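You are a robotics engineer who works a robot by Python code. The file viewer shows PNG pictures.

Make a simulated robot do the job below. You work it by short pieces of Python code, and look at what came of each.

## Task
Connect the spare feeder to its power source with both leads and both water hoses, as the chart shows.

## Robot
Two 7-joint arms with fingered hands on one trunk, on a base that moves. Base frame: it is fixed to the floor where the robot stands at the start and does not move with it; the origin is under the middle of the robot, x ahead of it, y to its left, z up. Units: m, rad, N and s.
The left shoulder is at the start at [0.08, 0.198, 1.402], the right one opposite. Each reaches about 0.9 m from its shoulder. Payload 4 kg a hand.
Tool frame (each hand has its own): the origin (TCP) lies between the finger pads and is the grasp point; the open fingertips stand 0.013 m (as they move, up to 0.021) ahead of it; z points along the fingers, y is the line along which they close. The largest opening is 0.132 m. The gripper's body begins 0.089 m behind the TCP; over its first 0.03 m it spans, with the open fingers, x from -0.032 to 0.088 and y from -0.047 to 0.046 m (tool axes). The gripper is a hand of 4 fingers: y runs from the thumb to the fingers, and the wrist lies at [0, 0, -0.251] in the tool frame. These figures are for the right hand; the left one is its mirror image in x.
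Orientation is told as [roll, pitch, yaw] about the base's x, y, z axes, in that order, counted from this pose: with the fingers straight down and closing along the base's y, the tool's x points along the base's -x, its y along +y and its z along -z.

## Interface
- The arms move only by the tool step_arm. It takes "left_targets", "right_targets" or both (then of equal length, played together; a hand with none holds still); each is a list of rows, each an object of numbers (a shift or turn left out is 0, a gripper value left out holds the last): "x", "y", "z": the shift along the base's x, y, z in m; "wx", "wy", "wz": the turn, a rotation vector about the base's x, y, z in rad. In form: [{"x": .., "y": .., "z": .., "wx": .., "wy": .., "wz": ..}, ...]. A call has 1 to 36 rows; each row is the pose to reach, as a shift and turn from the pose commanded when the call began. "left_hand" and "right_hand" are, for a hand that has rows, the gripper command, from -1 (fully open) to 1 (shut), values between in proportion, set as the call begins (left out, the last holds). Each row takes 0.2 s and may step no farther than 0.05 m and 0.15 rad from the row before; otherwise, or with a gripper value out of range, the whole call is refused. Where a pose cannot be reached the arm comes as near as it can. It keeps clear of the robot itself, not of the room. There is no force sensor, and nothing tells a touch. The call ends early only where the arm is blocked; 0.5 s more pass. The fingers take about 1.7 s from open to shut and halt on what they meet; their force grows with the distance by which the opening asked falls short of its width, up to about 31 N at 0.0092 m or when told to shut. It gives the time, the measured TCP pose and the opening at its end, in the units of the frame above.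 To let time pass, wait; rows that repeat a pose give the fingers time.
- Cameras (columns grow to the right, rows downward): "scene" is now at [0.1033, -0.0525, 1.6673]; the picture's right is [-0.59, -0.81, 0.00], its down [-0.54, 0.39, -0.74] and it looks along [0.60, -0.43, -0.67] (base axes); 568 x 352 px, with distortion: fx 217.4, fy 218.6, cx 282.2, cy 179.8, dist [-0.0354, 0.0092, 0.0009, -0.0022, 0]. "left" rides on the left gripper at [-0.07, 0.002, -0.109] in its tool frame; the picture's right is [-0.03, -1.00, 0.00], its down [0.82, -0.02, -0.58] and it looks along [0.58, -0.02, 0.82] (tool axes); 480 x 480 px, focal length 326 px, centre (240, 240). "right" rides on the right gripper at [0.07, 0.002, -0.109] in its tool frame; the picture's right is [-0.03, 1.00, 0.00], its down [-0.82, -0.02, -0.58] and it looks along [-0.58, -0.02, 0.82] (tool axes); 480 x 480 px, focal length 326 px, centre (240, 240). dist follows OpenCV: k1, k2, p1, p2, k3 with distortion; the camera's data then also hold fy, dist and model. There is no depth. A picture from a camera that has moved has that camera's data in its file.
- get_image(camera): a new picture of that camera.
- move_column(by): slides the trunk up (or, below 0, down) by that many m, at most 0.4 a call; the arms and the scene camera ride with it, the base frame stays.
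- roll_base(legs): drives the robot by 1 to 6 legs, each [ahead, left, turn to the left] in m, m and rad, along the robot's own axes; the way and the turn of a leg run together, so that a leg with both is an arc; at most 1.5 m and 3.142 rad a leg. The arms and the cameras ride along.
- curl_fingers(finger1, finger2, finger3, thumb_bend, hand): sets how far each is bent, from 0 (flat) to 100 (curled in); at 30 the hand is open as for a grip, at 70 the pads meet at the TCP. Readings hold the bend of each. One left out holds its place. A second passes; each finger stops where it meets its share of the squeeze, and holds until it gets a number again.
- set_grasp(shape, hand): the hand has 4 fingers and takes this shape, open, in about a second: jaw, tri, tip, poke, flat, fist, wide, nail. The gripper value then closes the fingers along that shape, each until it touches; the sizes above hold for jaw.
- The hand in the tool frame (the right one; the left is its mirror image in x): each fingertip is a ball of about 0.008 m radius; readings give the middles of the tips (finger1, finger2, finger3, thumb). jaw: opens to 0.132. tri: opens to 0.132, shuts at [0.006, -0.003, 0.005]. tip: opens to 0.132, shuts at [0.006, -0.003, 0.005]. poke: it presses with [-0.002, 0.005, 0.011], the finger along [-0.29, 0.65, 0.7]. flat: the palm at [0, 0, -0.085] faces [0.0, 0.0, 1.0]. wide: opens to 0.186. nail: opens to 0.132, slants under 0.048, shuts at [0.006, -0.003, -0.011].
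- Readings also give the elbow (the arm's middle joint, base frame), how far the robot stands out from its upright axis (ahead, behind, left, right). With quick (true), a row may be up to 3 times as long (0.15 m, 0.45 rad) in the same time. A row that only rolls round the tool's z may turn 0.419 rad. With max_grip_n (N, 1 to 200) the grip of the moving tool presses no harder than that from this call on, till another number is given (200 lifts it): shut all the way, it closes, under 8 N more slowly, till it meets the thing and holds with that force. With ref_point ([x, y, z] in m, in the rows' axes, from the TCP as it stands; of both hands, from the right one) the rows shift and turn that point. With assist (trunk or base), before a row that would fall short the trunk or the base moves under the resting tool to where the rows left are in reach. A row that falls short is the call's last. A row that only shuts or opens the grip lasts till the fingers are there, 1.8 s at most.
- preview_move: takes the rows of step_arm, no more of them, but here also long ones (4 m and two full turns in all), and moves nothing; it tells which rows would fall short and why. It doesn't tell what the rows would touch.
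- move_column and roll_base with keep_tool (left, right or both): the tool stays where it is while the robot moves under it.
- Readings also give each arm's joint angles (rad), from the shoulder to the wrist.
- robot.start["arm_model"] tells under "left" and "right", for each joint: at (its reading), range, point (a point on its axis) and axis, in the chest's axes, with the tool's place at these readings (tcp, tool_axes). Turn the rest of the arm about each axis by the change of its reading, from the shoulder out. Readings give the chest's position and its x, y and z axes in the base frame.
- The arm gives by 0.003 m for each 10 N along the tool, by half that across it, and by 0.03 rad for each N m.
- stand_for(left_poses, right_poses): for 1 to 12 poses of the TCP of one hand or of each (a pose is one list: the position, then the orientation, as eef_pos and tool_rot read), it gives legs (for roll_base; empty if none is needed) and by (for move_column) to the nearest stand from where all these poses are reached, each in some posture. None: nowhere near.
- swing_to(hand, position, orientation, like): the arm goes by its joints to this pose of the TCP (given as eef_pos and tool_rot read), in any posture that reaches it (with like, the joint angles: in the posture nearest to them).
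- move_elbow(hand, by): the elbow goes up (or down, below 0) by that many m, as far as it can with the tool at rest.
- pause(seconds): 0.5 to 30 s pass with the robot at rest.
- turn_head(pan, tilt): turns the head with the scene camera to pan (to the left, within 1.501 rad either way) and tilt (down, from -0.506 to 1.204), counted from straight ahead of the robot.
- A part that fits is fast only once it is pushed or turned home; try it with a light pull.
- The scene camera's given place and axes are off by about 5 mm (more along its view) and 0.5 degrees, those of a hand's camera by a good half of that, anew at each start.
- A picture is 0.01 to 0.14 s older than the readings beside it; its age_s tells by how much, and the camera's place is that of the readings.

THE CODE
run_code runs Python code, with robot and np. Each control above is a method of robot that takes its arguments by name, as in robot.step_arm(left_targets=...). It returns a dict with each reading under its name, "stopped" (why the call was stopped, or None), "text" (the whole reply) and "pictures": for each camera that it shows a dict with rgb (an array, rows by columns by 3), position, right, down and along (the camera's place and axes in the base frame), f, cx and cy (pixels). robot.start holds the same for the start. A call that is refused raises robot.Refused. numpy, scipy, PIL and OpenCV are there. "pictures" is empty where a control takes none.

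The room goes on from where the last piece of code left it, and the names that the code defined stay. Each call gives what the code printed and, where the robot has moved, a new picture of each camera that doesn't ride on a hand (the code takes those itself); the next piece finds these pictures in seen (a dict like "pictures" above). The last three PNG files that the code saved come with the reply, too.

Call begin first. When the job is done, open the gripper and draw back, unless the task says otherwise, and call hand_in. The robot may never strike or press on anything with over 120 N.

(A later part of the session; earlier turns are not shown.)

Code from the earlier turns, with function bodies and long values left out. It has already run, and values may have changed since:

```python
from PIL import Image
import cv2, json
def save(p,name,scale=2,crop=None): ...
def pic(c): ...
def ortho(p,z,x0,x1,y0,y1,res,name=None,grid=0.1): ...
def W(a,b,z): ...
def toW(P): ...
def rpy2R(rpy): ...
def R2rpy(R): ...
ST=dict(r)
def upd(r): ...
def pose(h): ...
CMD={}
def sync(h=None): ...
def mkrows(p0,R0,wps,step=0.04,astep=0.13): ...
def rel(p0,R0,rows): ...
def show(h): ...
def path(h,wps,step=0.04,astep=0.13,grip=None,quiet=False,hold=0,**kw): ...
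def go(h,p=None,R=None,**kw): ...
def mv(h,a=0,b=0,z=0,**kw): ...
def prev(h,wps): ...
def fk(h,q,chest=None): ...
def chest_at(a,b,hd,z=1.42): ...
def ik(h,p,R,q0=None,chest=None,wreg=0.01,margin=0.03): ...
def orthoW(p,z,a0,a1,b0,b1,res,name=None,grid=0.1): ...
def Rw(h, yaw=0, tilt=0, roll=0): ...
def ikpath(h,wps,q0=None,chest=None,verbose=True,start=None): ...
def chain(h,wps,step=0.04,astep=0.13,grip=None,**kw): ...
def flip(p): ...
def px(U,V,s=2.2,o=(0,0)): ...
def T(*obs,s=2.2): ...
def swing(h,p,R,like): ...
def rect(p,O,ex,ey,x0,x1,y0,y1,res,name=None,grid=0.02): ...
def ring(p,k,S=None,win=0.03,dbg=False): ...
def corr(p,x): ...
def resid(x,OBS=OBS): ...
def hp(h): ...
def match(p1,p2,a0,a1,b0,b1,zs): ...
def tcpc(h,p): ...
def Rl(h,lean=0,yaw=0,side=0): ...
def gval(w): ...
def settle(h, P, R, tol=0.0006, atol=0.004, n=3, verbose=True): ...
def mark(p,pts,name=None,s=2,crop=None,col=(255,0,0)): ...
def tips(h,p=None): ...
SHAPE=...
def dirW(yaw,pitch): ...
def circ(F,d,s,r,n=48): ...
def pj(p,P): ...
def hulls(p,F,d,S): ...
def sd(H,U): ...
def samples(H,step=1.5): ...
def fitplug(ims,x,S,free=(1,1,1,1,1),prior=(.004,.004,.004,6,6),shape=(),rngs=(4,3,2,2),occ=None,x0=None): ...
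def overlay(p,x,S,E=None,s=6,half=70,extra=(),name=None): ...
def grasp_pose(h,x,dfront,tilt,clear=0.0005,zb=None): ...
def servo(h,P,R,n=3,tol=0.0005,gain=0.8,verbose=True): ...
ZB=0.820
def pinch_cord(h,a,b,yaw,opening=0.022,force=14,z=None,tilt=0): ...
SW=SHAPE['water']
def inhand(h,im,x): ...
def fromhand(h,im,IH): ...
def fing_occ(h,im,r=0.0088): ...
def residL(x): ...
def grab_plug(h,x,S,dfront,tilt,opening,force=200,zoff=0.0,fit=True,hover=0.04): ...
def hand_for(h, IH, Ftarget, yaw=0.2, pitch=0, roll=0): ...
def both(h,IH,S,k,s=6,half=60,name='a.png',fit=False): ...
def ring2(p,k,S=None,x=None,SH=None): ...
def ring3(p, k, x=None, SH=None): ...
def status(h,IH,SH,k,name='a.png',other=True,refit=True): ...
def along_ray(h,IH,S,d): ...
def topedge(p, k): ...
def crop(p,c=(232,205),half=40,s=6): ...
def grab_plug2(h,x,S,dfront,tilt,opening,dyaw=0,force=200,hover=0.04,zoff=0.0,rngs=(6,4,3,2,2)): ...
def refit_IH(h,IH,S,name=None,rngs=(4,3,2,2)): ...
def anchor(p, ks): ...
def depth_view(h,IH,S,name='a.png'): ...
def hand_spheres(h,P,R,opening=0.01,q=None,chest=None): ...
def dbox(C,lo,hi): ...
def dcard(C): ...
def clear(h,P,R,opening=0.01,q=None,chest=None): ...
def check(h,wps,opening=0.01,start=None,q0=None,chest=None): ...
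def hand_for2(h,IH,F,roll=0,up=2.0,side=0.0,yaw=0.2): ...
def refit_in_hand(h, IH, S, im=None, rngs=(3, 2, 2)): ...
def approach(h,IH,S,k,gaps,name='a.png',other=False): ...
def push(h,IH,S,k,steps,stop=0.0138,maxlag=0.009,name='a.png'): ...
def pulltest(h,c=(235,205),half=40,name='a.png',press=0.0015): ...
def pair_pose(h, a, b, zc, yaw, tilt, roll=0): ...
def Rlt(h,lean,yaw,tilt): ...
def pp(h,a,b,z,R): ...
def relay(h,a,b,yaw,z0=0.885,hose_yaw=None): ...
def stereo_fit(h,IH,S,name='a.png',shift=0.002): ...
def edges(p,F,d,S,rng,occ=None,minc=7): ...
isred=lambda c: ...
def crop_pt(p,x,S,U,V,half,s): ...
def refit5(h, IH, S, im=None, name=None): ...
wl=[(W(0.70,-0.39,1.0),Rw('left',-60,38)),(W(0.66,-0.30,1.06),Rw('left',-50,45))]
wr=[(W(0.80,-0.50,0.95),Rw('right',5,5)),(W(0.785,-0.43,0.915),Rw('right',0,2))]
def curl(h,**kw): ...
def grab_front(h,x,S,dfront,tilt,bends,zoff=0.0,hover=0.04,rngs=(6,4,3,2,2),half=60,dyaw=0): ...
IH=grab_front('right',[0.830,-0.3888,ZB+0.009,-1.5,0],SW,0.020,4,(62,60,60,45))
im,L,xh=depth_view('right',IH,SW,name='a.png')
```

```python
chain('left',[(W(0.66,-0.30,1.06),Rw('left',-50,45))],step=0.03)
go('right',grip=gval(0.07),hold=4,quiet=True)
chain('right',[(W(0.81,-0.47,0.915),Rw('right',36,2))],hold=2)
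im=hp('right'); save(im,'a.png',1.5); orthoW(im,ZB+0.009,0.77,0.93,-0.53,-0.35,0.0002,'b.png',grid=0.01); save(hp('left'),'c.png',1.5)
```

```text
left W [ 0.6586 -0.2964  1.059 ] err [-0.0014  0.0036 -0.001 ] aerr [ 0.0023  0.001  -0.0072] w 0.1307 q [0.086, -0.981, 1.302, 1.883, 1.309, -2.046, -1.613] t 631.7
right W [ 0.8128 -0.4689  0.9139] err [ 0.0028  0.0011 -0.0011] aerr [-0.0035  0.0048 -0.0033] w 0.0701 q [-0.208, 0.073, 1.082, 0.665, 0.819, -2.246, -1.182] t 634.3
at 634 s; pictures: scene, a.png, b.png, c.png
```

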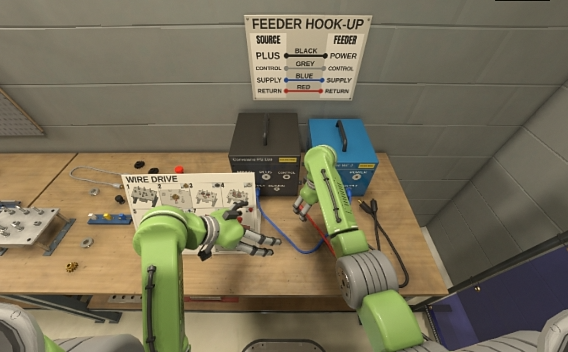

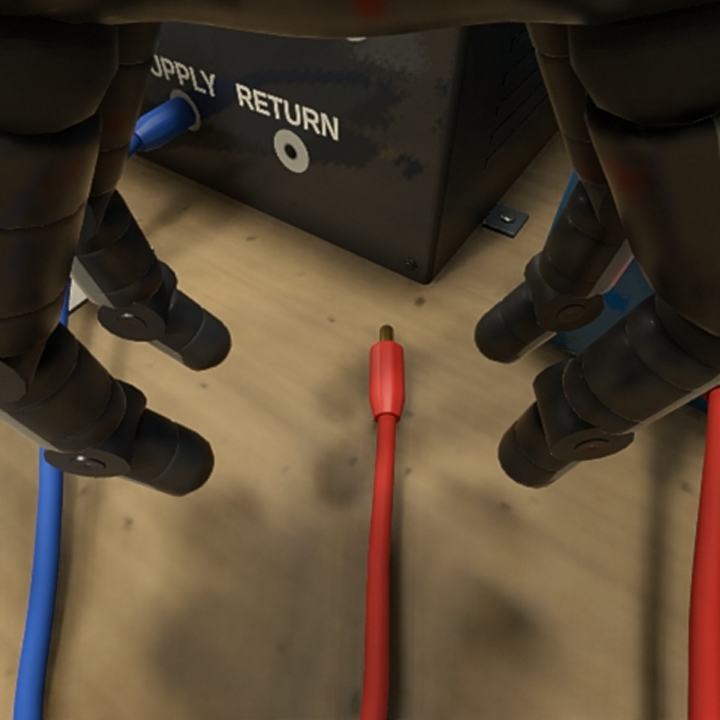

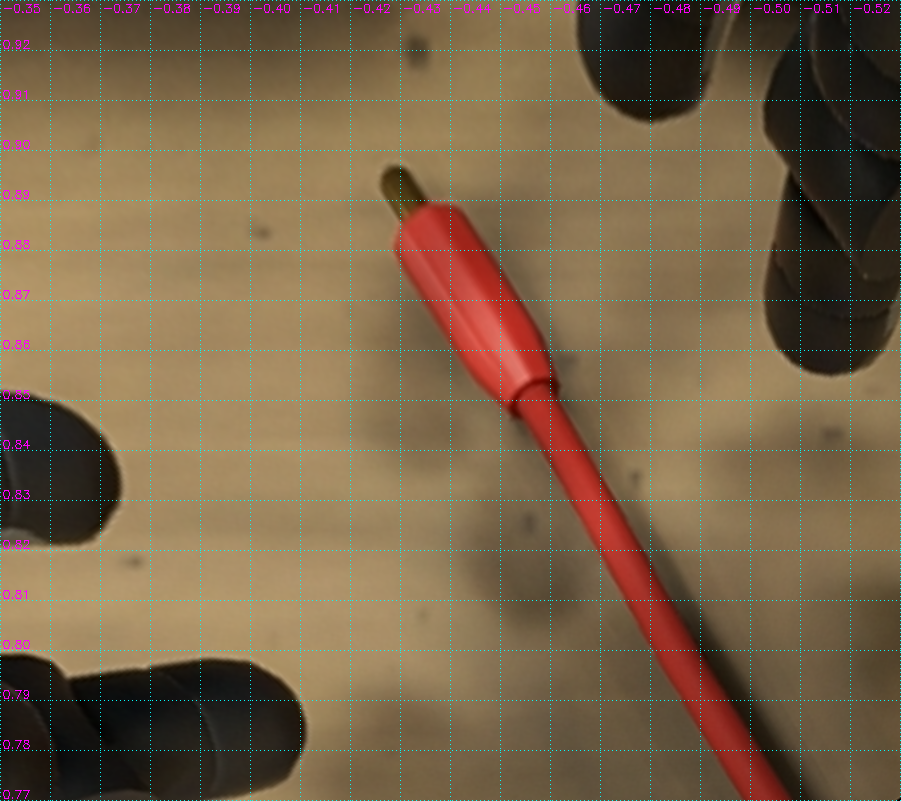

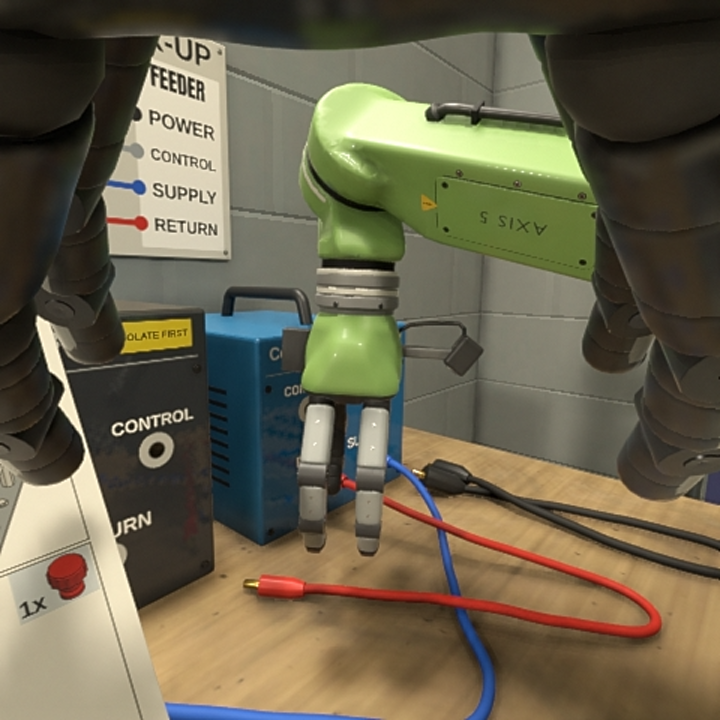

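```python
IH=grab_plug2('right',[0.8825,-0.4365,ZB+0.009,32,0],SW,0.0205,3.5,0.030,dyaw=-1)
chain('right',[(W(0.82,-0.52,0.925),Rw('right',36,4))],step=0.012,hold=2)
chain('left',[(W(0.70,-0.39,0.98),Rw('left',-58,40))],step=0.03,hold=2)
im,L,xh=depth_view('right',IH,SW,name='c.png'); print(xh, ST['right_fingertips'])
```

```text
[ 0.8831 -0.4364  0.829  32.535   0.    ] 0.18756763746748106
[ 0.8502 -0.457   0.8346]
err [-4.4034 -0.8971  2.1469]
right W [ 0.851  -0.4582  0.8358] err [ 0.0043 -0.0005  0.0022] aerr [-0.001   0.0054  0.0037] w 0.0286 q [-0.208, 0.302, 0.728, 0.581, 0.627, -1.888, -1.314] t 639.0
[ 0.8503 -0.458   0.8344]
[ 0.881  -0.4368  0.829  32.6215  0.    ] 0.2522858270078956
right W [ 0.8522 -0.4584  0.8372] err [ 0.0055 -0.0007  0.0036] aerr [-0.0074  0.0025  0.0073] w 0.0024 q [-0.209, 0.305, 0.728, 0.579, 0.62, -1.89, -1.312] t 640.5
[[0.0187, 0.0124, 0.0059], [-0.0181, 0.0172, 0.005], [-0.0182, -0.0146, 0.0062], [0.0187, -0.01, 0.0072]] [67.0, 65.0, 66.0, 70.0]
[ 0.8852 -0.4372  0.829  30.0179  0.    ] 0.2584977038509919
IH (array([-0.0381,  0.0011,  0.0096]), array([-0.9978, -0.0312,  0.0573]))
[[0.0178, 0.0107, 0.0063], [-0.0181, 0.0076, 0.0032], [-0.0185, -0.0064, 0.0027], [0.0197, -0.0105, 0.0058]]
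right W [ 0.8215 -0.5191  0.9247] err [ 0.0015  0.0009 -0.0003] aerr [-0.0031  0.0025  0.0036] w 0.0016 q [-0.091, 0.042, 1.115, 0.698, 0.845, -2.253, -1.293] t 645.3
left W [ 0.6988 -0.3896  0.9822] err [-0.0012  0.0004  0.0022] aerr [ 0.004   0.0052 -0.0002] w 0.1307 q [-0.258, -0.667, 1.152, 1.578, 1.038, -1.845, -1.637] t 647.2
 anchor ['sRet'] [0.9 0.4 1.5]
 anchor ['fCtl', 'fPow'] [-0.3 -0.1 -1.4]
[ 0.8535 -0.4953  0.917  34.4786  0.4901] [[0.0178, 0.0107, 0.0063], [-0.0178, 0.0051, 0.0023], [-0.0178, -0.0041, 0.0023], [0.0178, -0.0085, 0.0062]]
at 648 s; pictures: scene, a.png, b.png, c.png
```

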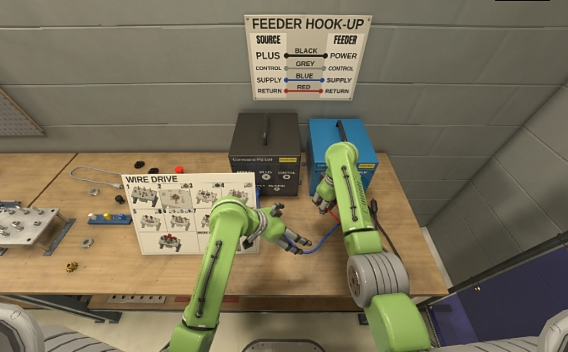

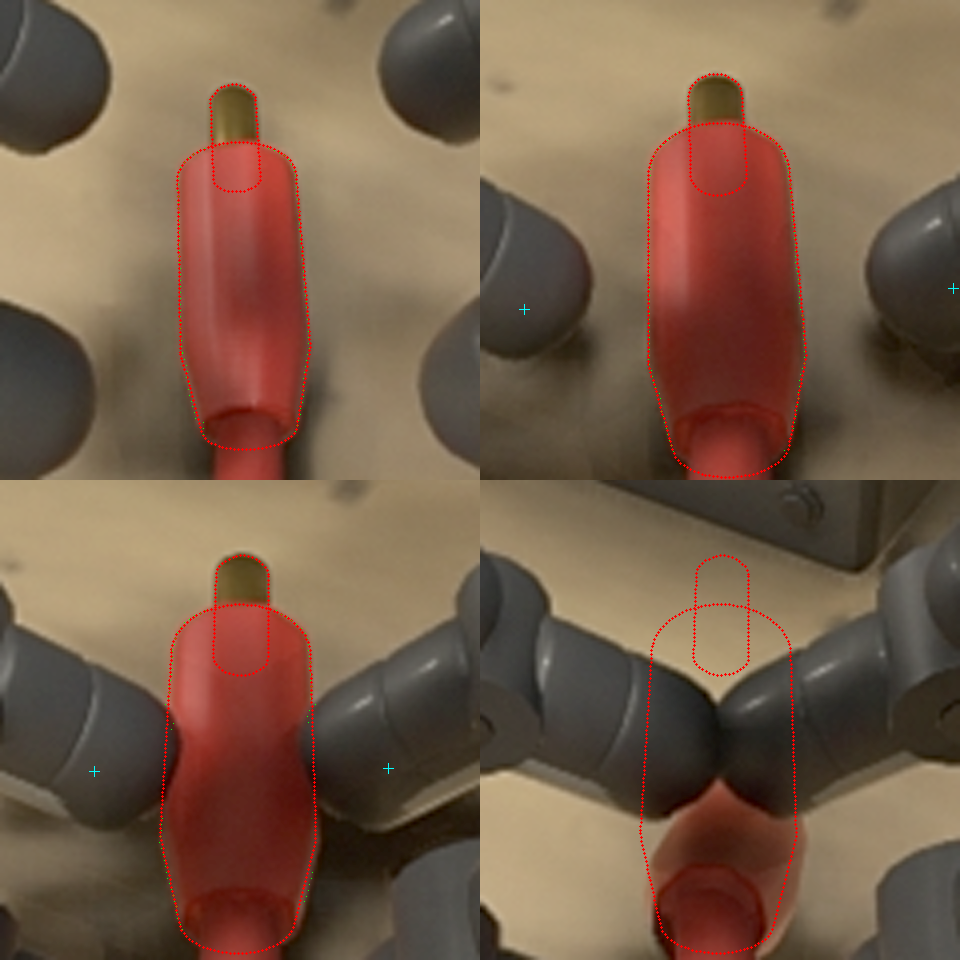

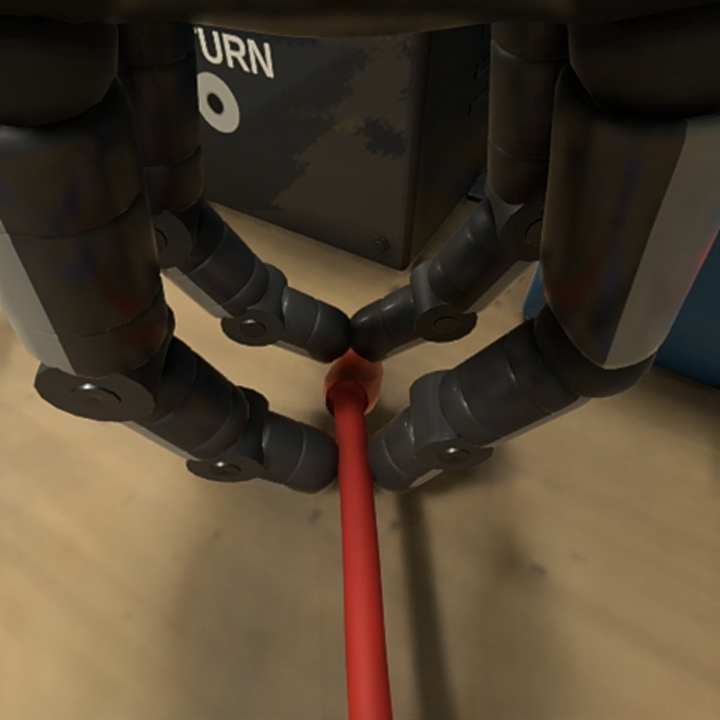

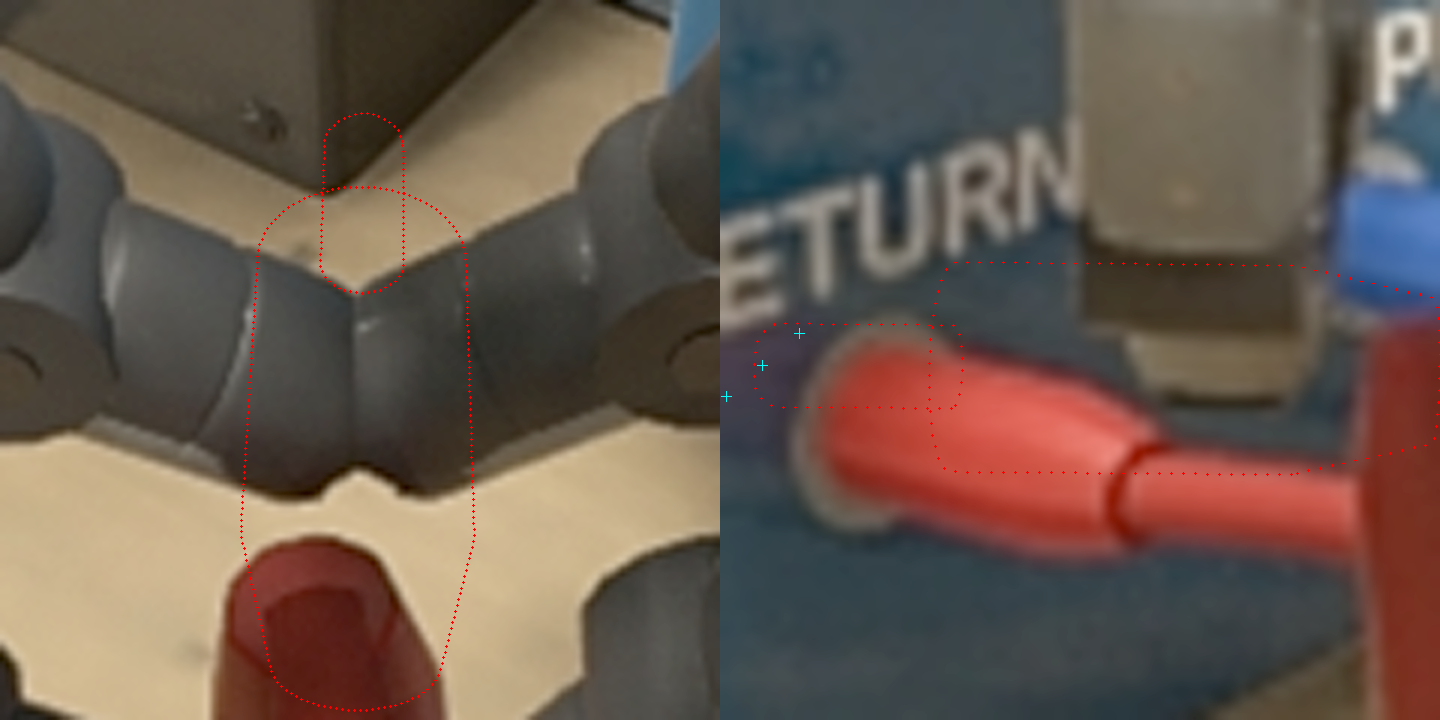

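```python
import inspect
r=hp('right'); l=hp('left'); s=pic('scene')
show('right'); show('left'); print(ST['right_fingertips'])
Image.fromarray(np.hstack([cv2.resize(r['rgb'],None,fx=1.6,fy=1.6,interpolation=cv2.INTER_CUBIC),cv2.resize(l['rgb'],None,fx=1.6,fy=1.6,interpolation=cv2.INTER_CUBIC)])).save('a.png'); save(s,'b.png',2.4)
```

```text
right W [ 0.8216 -0.5188  0.9249] err [ 0.0016  0.0012 -0.0001] aerr [-0.0025  0.0017  0.0036] w 0.0015 q [-0.093, 0.044, 1.115, 0.696, 0.845, -2.253, -1.293] t 647.2
left W [ 0.6988 -0.3896  0.9822] err [-0.0012  0.0004  0.0022] aerr [ 0.004   0.0052 -0.0002] w 0.1307 q [-0.258, -0.667, 1.152, 1.578, 1.038, -1.845, -1.637] t 647.2
[[0.0178, 0.0107, 0.0063], [-0.0178, 0.0051, 0.0023], [-0.0178, -0.0041, 0.0023], [0.0178, -0.0085, 0.0062]]
at 652 s; pictures: a.png, b.png
```

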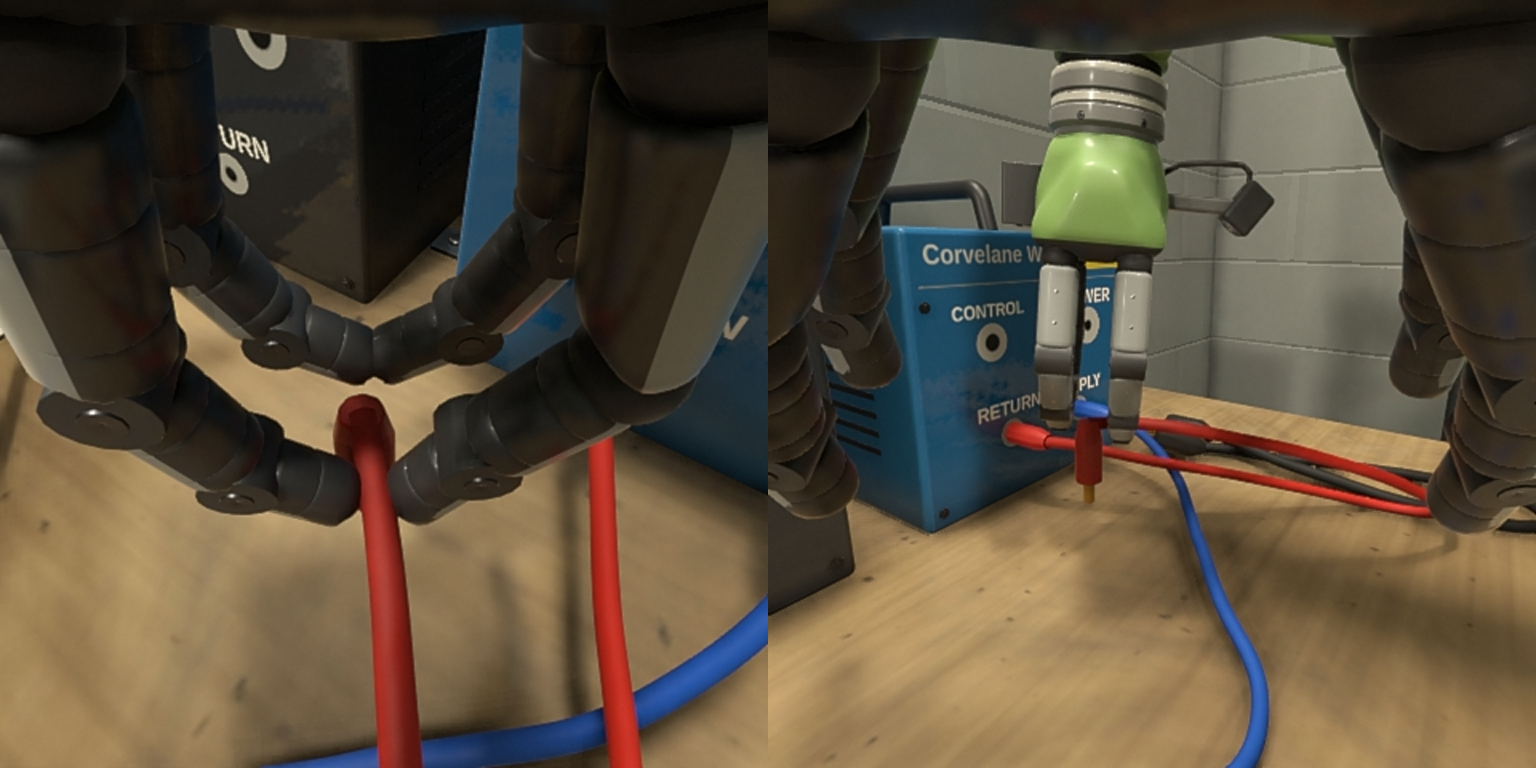

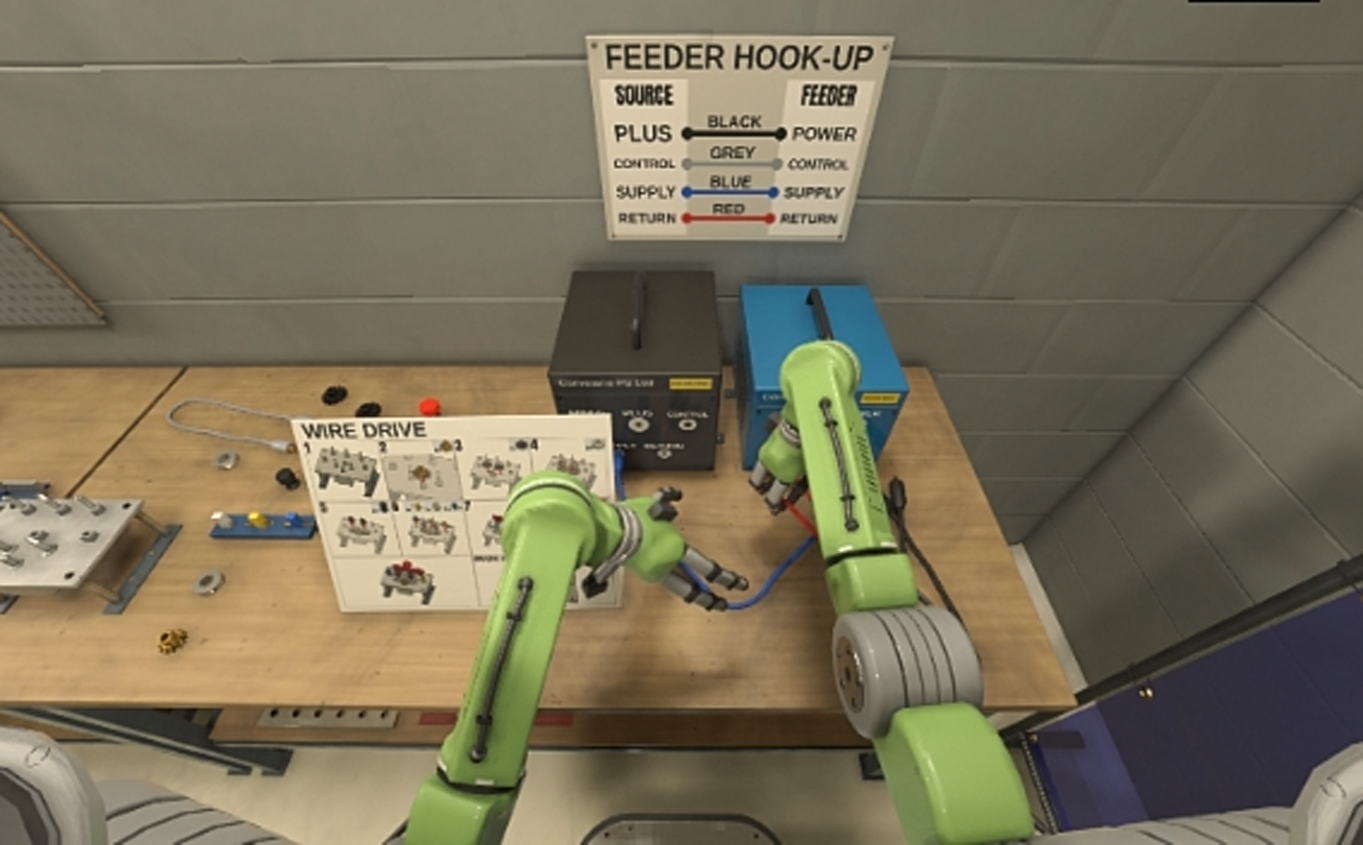

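```python
chain('left',[(W(0.66,-0.30,1.08),Rw('left',-50,45))],quiet=True); show('left')
yaw=25; dv=np.array([np.cos(np.radians(yaw)),np.sin(np.radians(yaw)),0]); R=Rw('right',yaw,1)
c0=np.array([0.858,-0.435,0.889])
check('right',[(W(0.85,-0.45,0.915),R),(W(*c0),R)])
chain('right',[(W(0.85,-0.45,0.915),R),(W(*c0),R)],step=0.012,astep=0.06,hold=5)
r=hp('right'); l=hp('left')
Image.fromarray(np.hstack([cv2.resize(r['rgb'],None,fx=1.6,fy=1.6,interpolation=cv2.INTER_CUBIC),cv2.resize(l['rgb'],None,fx=1.6,fy=1.6,interpolation=cv2.INTER_CUBIC)])).save('a.png')
```

```text
left W [ 0.6575 -0.3005  1.0809] err [-0.0025 -0.0005  0.0009] aerr [-0.0006  0.0013 -0.0063] w 0.1307 q [0.068, -0.988, 1.37, 1.876, 1.33, -2.098, -1.539] t 653.3
0 [-0.23  0.33  0.92  0.5   0.75 -2.14 -1.04] ik 0.0000 {'src': (0.052, 'wrist'), 'fdr': (0.039, 'finger')}
1 [-0.25  0.4   0.79  0.48  0.68 -2.03 -1.08] ik 0.0000 {'src': (0.039, 'palm'), 'fdr': (0.031, 'finger'), 'bench': (0.055, 'finger')}
right W [ 0.8617 -0.4322  0.889 ] err [0.0037 0.0028 0.    ] aerr [-0.0011 -0.      0.0047] w 0.0015 q [-0.258, 0.405, 0.801, 0.466, 0.677, -2.026, -1.077] t 656.8
at 657 s; pictures: scene, a.png
```

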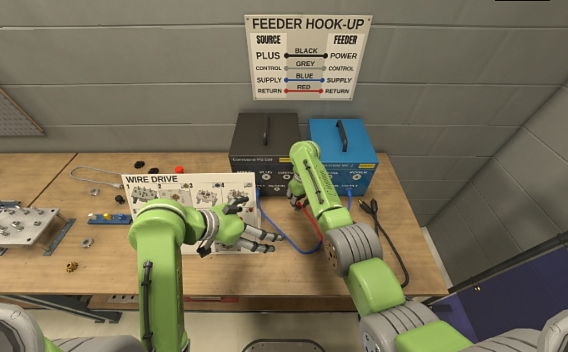

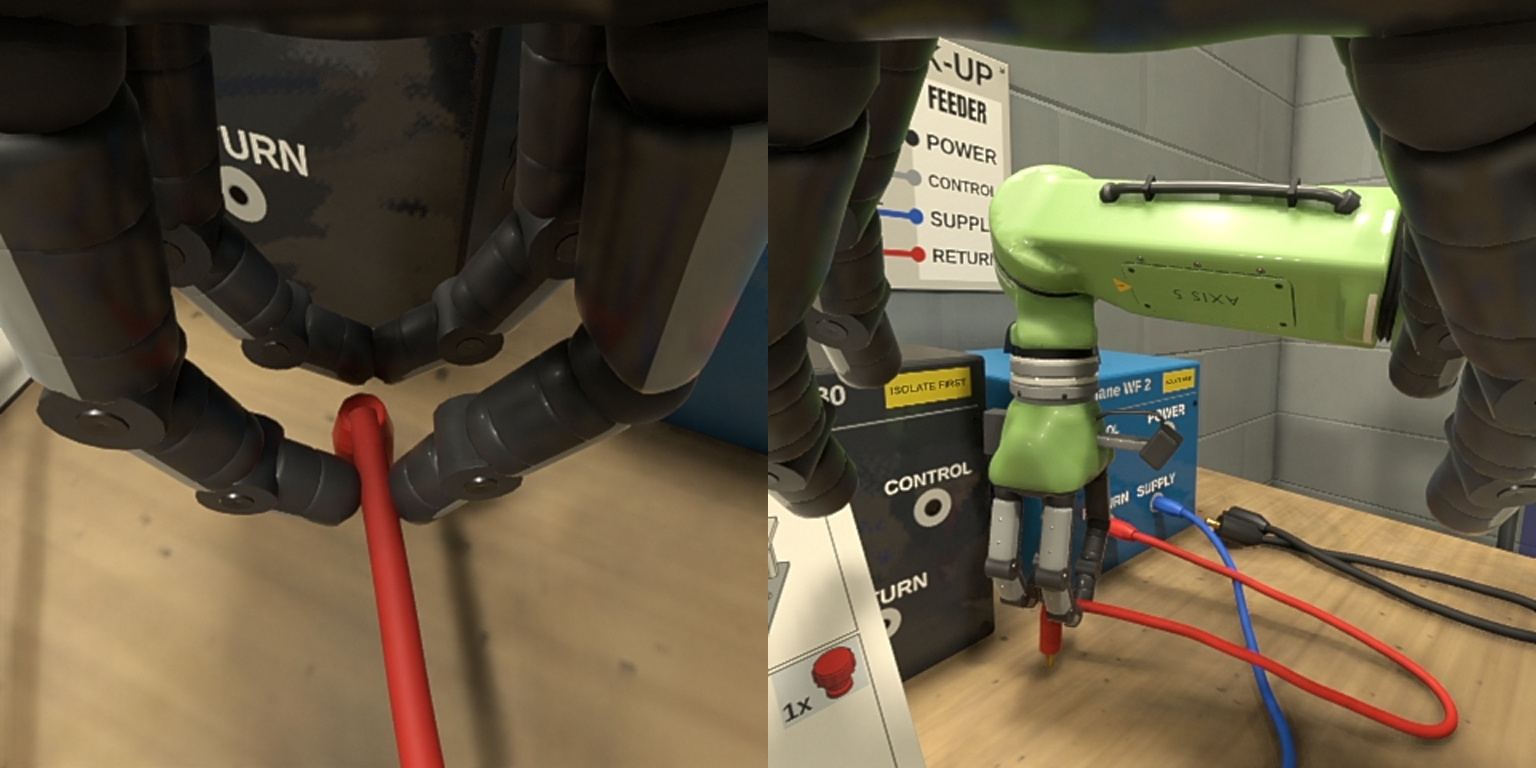

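```python
yaw=31; dv=np.array([np.cos(np.radians(yaw)),np.sin(np.radians(yaw)),0]); R=Rw('right',yaw,1)
c0=np.array([0.858,-0.435,0.889])
wp=[c0+[0,0,-0.008]-dv*0.004,c0+[0,0,-0.012]-dv*0.016,c0+[0,0,-0.020]-dv*0.030,c0+[0,0,-0.030]-dv*0.042,c0+[0,0,-0.040]-dv*0.052]
chain('right',[(W(*p),R) for p in wp],step=0.005,astep=0.04,hold=2)
r=hp('right'); l=hp('left')
Image.fromarray(np.hstack([cv2.resize(r['rgb'],None,fx=1.6,fy=1.6,interpolation=cv2.INTER_CUBIC),cv2.resize(l['rgb'],None,fx=1.6,fy=1.6,interpolation=cv2.INTER_CUBIC)])).save('a.png')
```

```text
right W [ 0.8171 -0.4594  0.8491] err [0.0037 0.0024 0.0001] aerr [-0.0006 -0.001  -0.0011] w 0.0025 q [-0.227, 0.14, 0.908, 0.62, 0.679, -2.023, -1.211] t 662.9
at 663 s; pictures: scene, a.png
```

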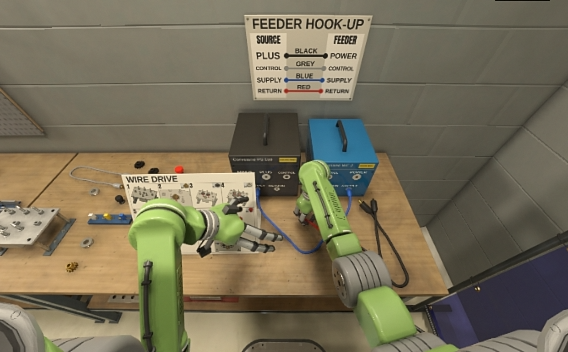

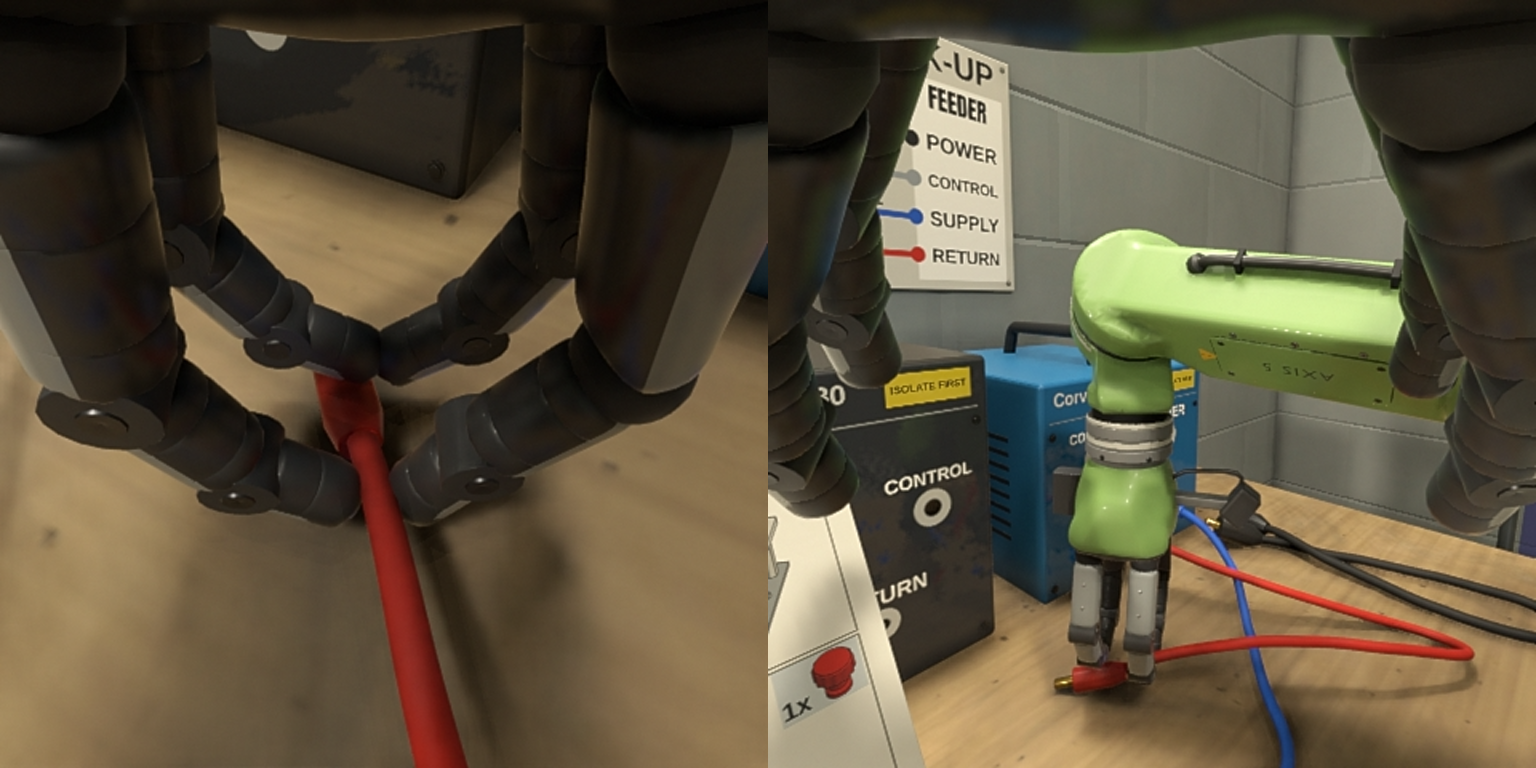

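```python
go('right',grip=gval(0.04),hold=3,quiet=True)
chain('right',[(CMD['right'][0]+W(0,0,0.03),Rw('right',38,1.5))],step=0.012,hold=3)
r=hp('right'); l=hp('left')
Image.fromarray(np.hstack([cv2.resize(r['rgb'],None,fx=1.6,fy=1.6,interpolation=cv2.INTER_CUBIC),cv2.resize(l['rgb'],None,fx=1.6,fy=1.6,interpolation=cv2.INTER_CUBIC)])).save('a.png')
orthoW(r,ZB+0.008,0.74,0.9,-0.54,-0.38,0.0002,'b.png',grid=0.02);
```

```text
right W [ 0.8156 -0.4611  0.8768] err [ 0.0022  0.0007 -0.0022] aerr [-0.0062  0.003  -0.0013] w 0.0407 q [-0.223, 0.115, 0.979, 0.637, 0.735, -2.117, -1.283] t 665.9
at 666 s; pictures: scene, a.png, b.png
```

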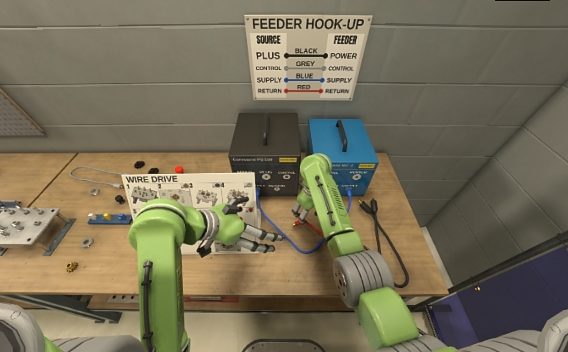

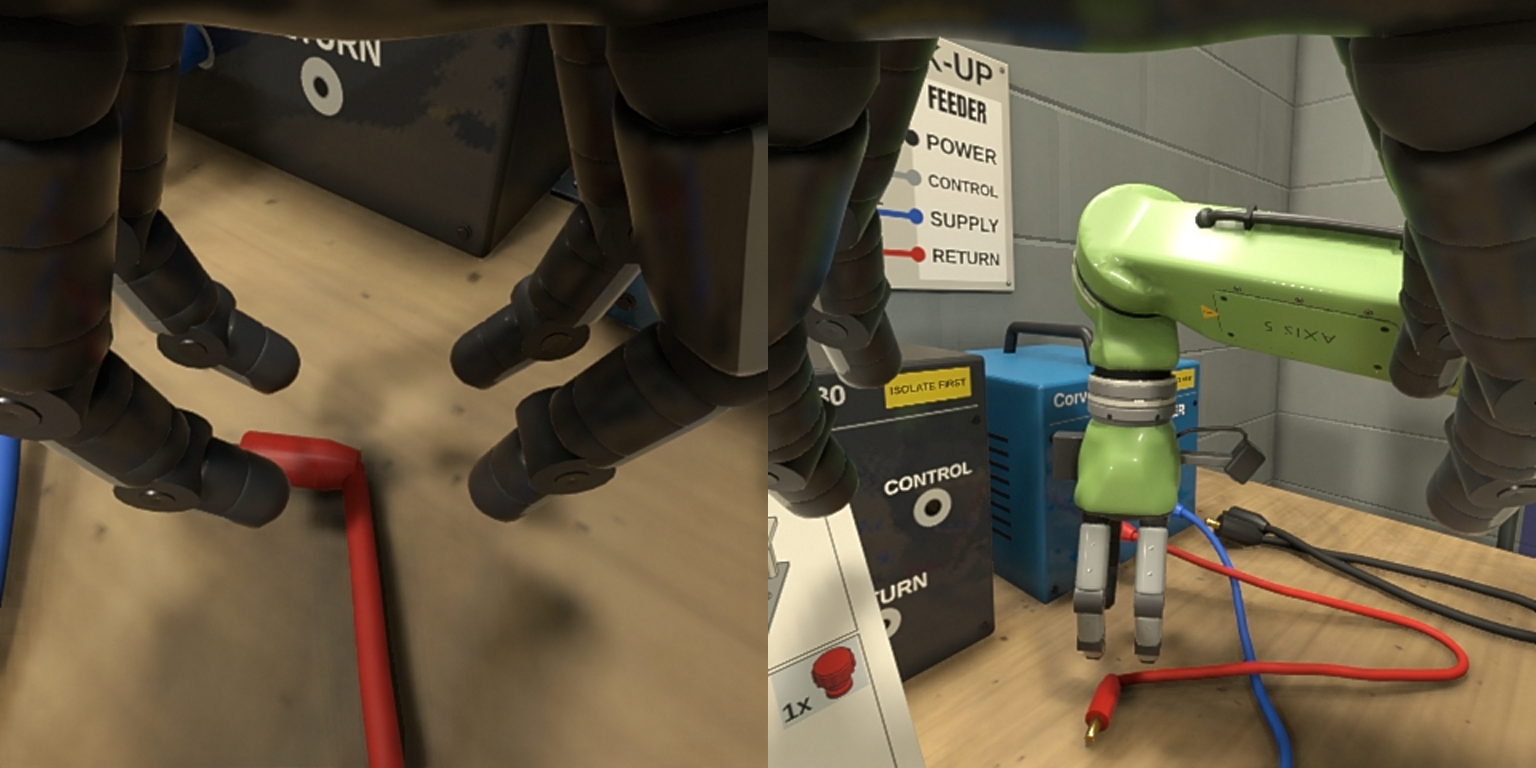

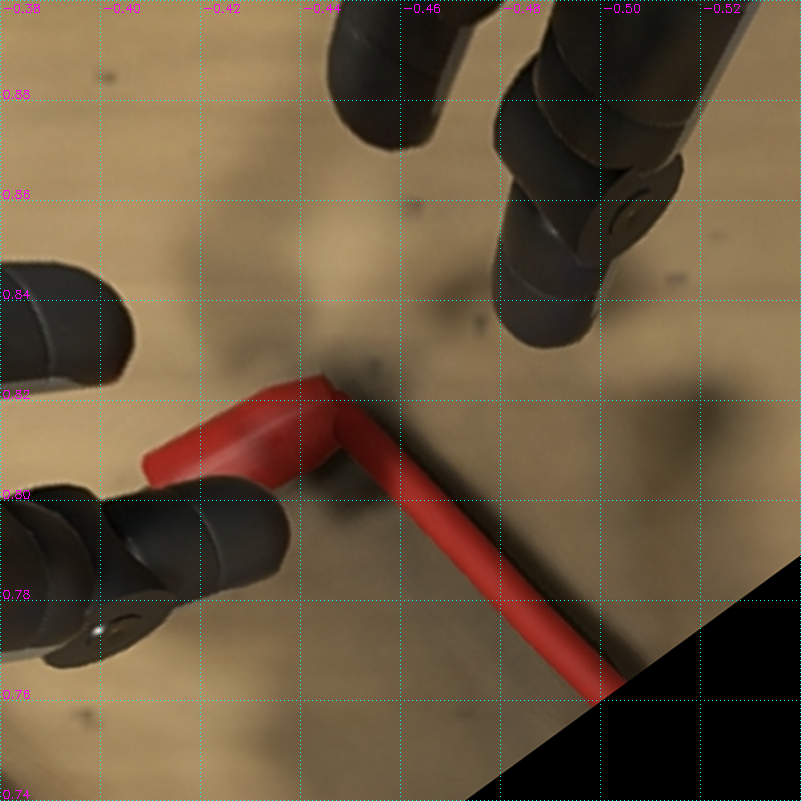

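```python
yaw=45; dv=np.array([np.cos(np.radians(yaw)),np.sin(np.radians(yaw)),0]); R=Rw('right',yaw,1.5); sw=np.array([0.818,-0.446,0])
def at(x,z): return (W(*(sw+dv*(x-0.018)+[0,0,z])),R)
chain('right',[at(-0.017,0.875)],grip=gval(0.044),step=0.02,hold=2,quiet=True)
chain('right',[at(-0.017,0.8365)],step=0.008,hold=1,quiet=True); o=[hp('right')]
chain('right',[at(0.020,0.8365)],step=0.004,hold=2); o.append(hp('right'))
for w in (0.036,0.029,0.023): go('right',grip=gval(w),hold=1,quiet=True)
o.append(hp('right'))
Image.fromarray(np.hstack([p['rgb'] for p in o])).save('a.png'); save(hp('left'),'b.png',1.6)
```

```text
right W [ 0.821  -0.4443  0.8339] err [ 0.0016  0.0003 -0.0026] aerr [-0.0044  0.0001  0.0005] w 0.0444 q [-0.251, 0.194, 0.824, 0.616, 0.654, -1.967, -1.459] t 670.8
at 675 s; pictures: scene, a.png, b.png
```

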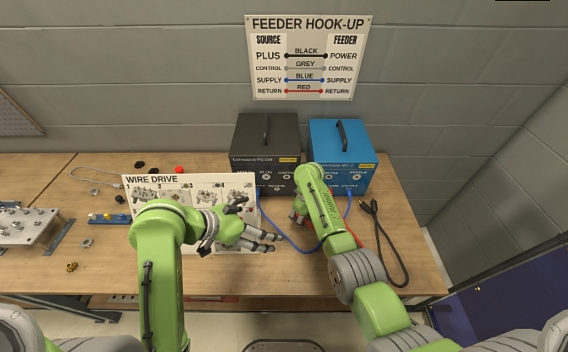

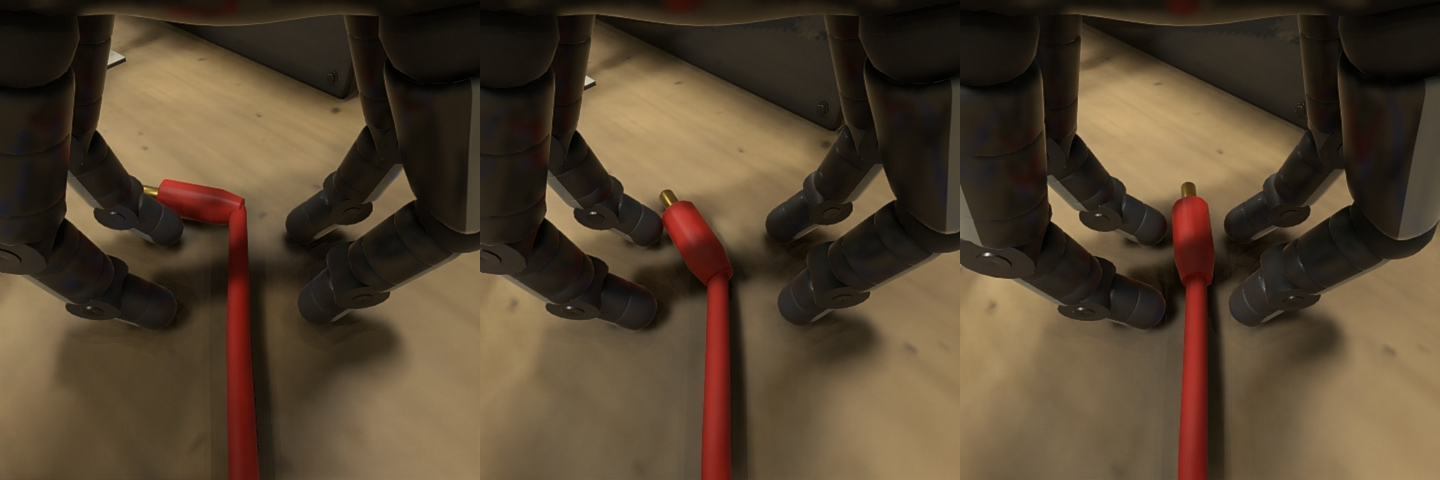

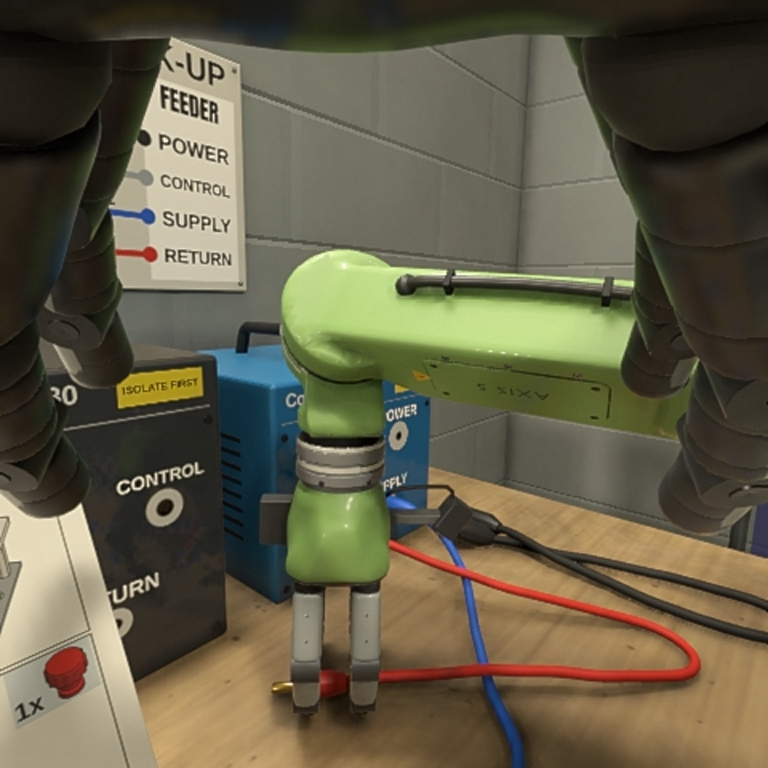

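```python
h='right'; SW=SHAPE['water']
im=hp(h); x=np.array([0.845,-0.418,ZB+SW['R'],47,0])
x,_,e,E=fitplug([im],x,SW,free=(1,1,0,1,0),rngs=(6,4,3,2,2),occ=[fing_occ(h,im)]); print(x,e)
p,R=tcpc(h,im); print(toW(p),[np.round(toW(t),4) for t in tips(h,im)]); print(inhand(h,im,x))
overlay(im,x,SW,E[0],half=70,s=6,extra=tips(h,im),name='a.png'); show(h)
L=hp('left'); overlay(L,x,SW,None,half=50,s=8,name='b.png');
```

```text
[ 0.8417 -0.4199  0.8283 48.3306  0.    ] 0.21154363053778447
[ 0.8221 -0.4446  0.8351] [array([ 0.7951, -0.4438,  0.8292]), array([ 0.8214, -0.4177,  0.8306]), array([ 0.8491, -0.4456,  0.8298]), array([ 0.8218, -0.4715,  0.8296])]
(array([-0.0312,  0.0037,  0.0075]), array([-0.998 ,  0.0593,  0.0217]))
right W [ 0.8214 -0.4444  0.8351] err [ 0.002   0.0001 -0.0014] aerr [-0.0044  0.0001  0.0005] w 0.0235 q [-0.251, 0.199, 0.82, 0.613, 0.653, -1.967, -1.461] t 674.4
at 675 s; pictures: a.png, b.png
```

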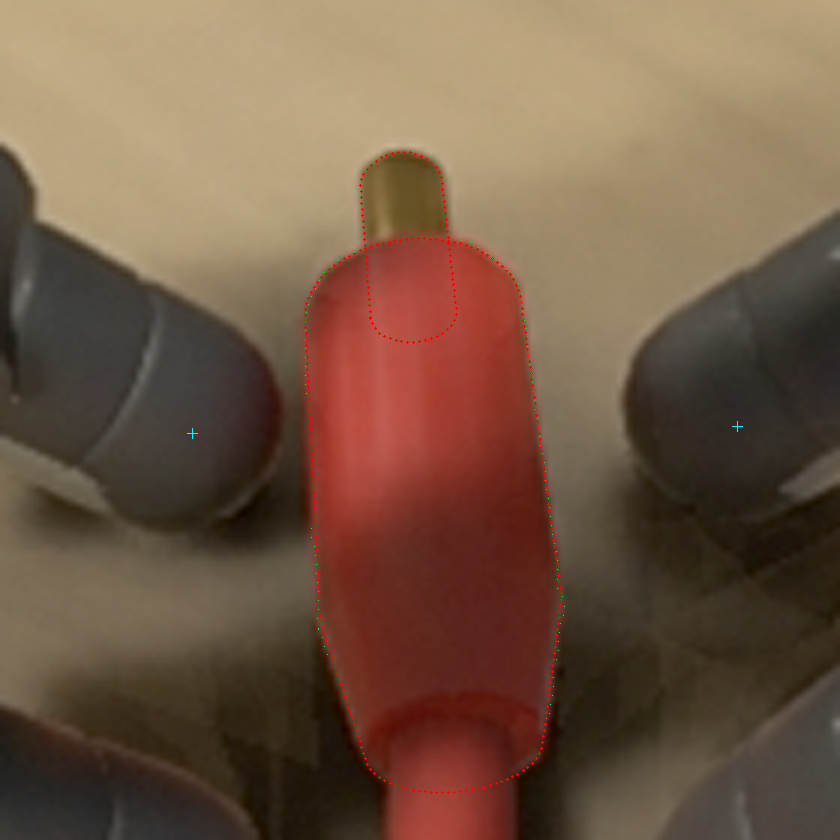

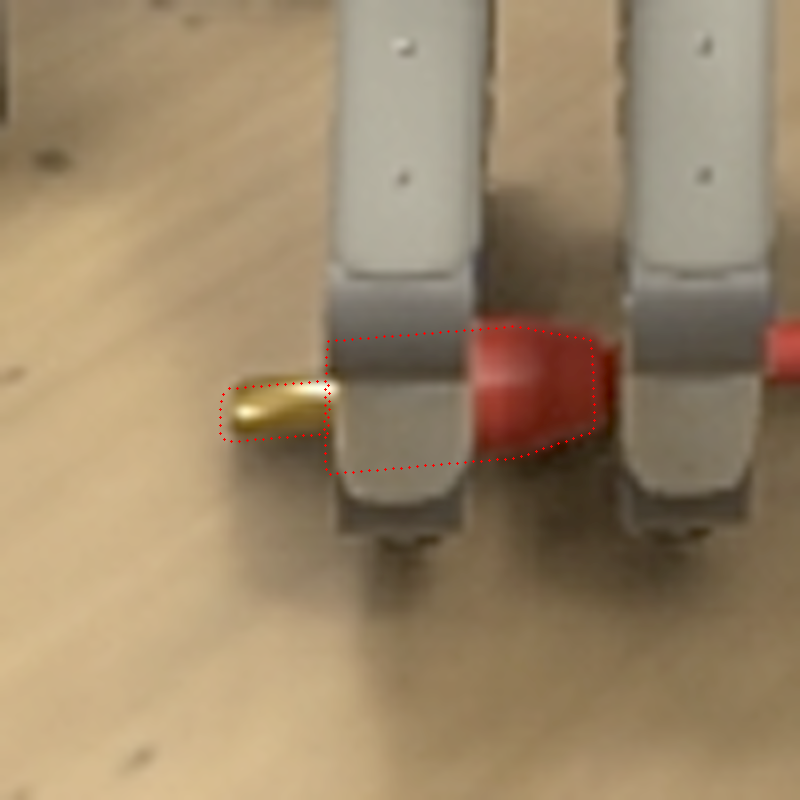

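```python
PG,RG=grasp_pose(h,np.r_[x[:3],46.5,0],0.018,1.0,clear=0.0)
c=W(*x[:3])-dirW(x[3],0)*0.018; PG2=c-RG@np.array([-0.018,0,0.0055]); PG2[2]=PG[2]; PG=PG2
err=CMD[h][0]-(tcpc(h,im)[0]+pose(h)[0])/2; print(toW(PG),toW(err)); err[2]=0
chain(h,[(PG+err+[0,0,-0.0003],RG)],step=0.002,hold=3)
im=hp(h); x,_,e,E=fitplug([im],x,SW,free=(1,1,0,1,0),rngs=(6,4,3,2,2),occ=[fing_occ(h,im)]); print(x,e,inhand(h,im,x),[np.round(toW(t),4) for t in tips(h,im)])
overlay(im,x,SW,E[0],half=70,s=6,extra=tips(h,im),name='a.png');
```

```text
[ 0.8173 -0.4465  0.8338] [-0.0024 -0.0001  0.0014]
right W [ 0.8193 -0.4455  0.834 ] err [0.0043 0.001  0.0005] aerr [ 0.0004 -0.0004  0.0024] w 0.0241 q [-0.25, 0.188, 0.826, 0.618, 0.66, -1.976, -1.484] t 676.0
[ 0.8415 -0.4202  0.8283 48.136   0.    ] 0.18080979241126727 (array([-0.0352,  0.001 ,  0.0062]), array([-0.9994,  0.0286,  0.0163])) [array([ 0.7909, -0.4465,  0.8281]), array([ 0.8165, -0.4196,  0.8293]), array([ 0.8449, -0.4468,  0.8283]), array([ 0.8183, -0.4735,  0.8284])]
at 676 s; pictures: scene, a.png
```

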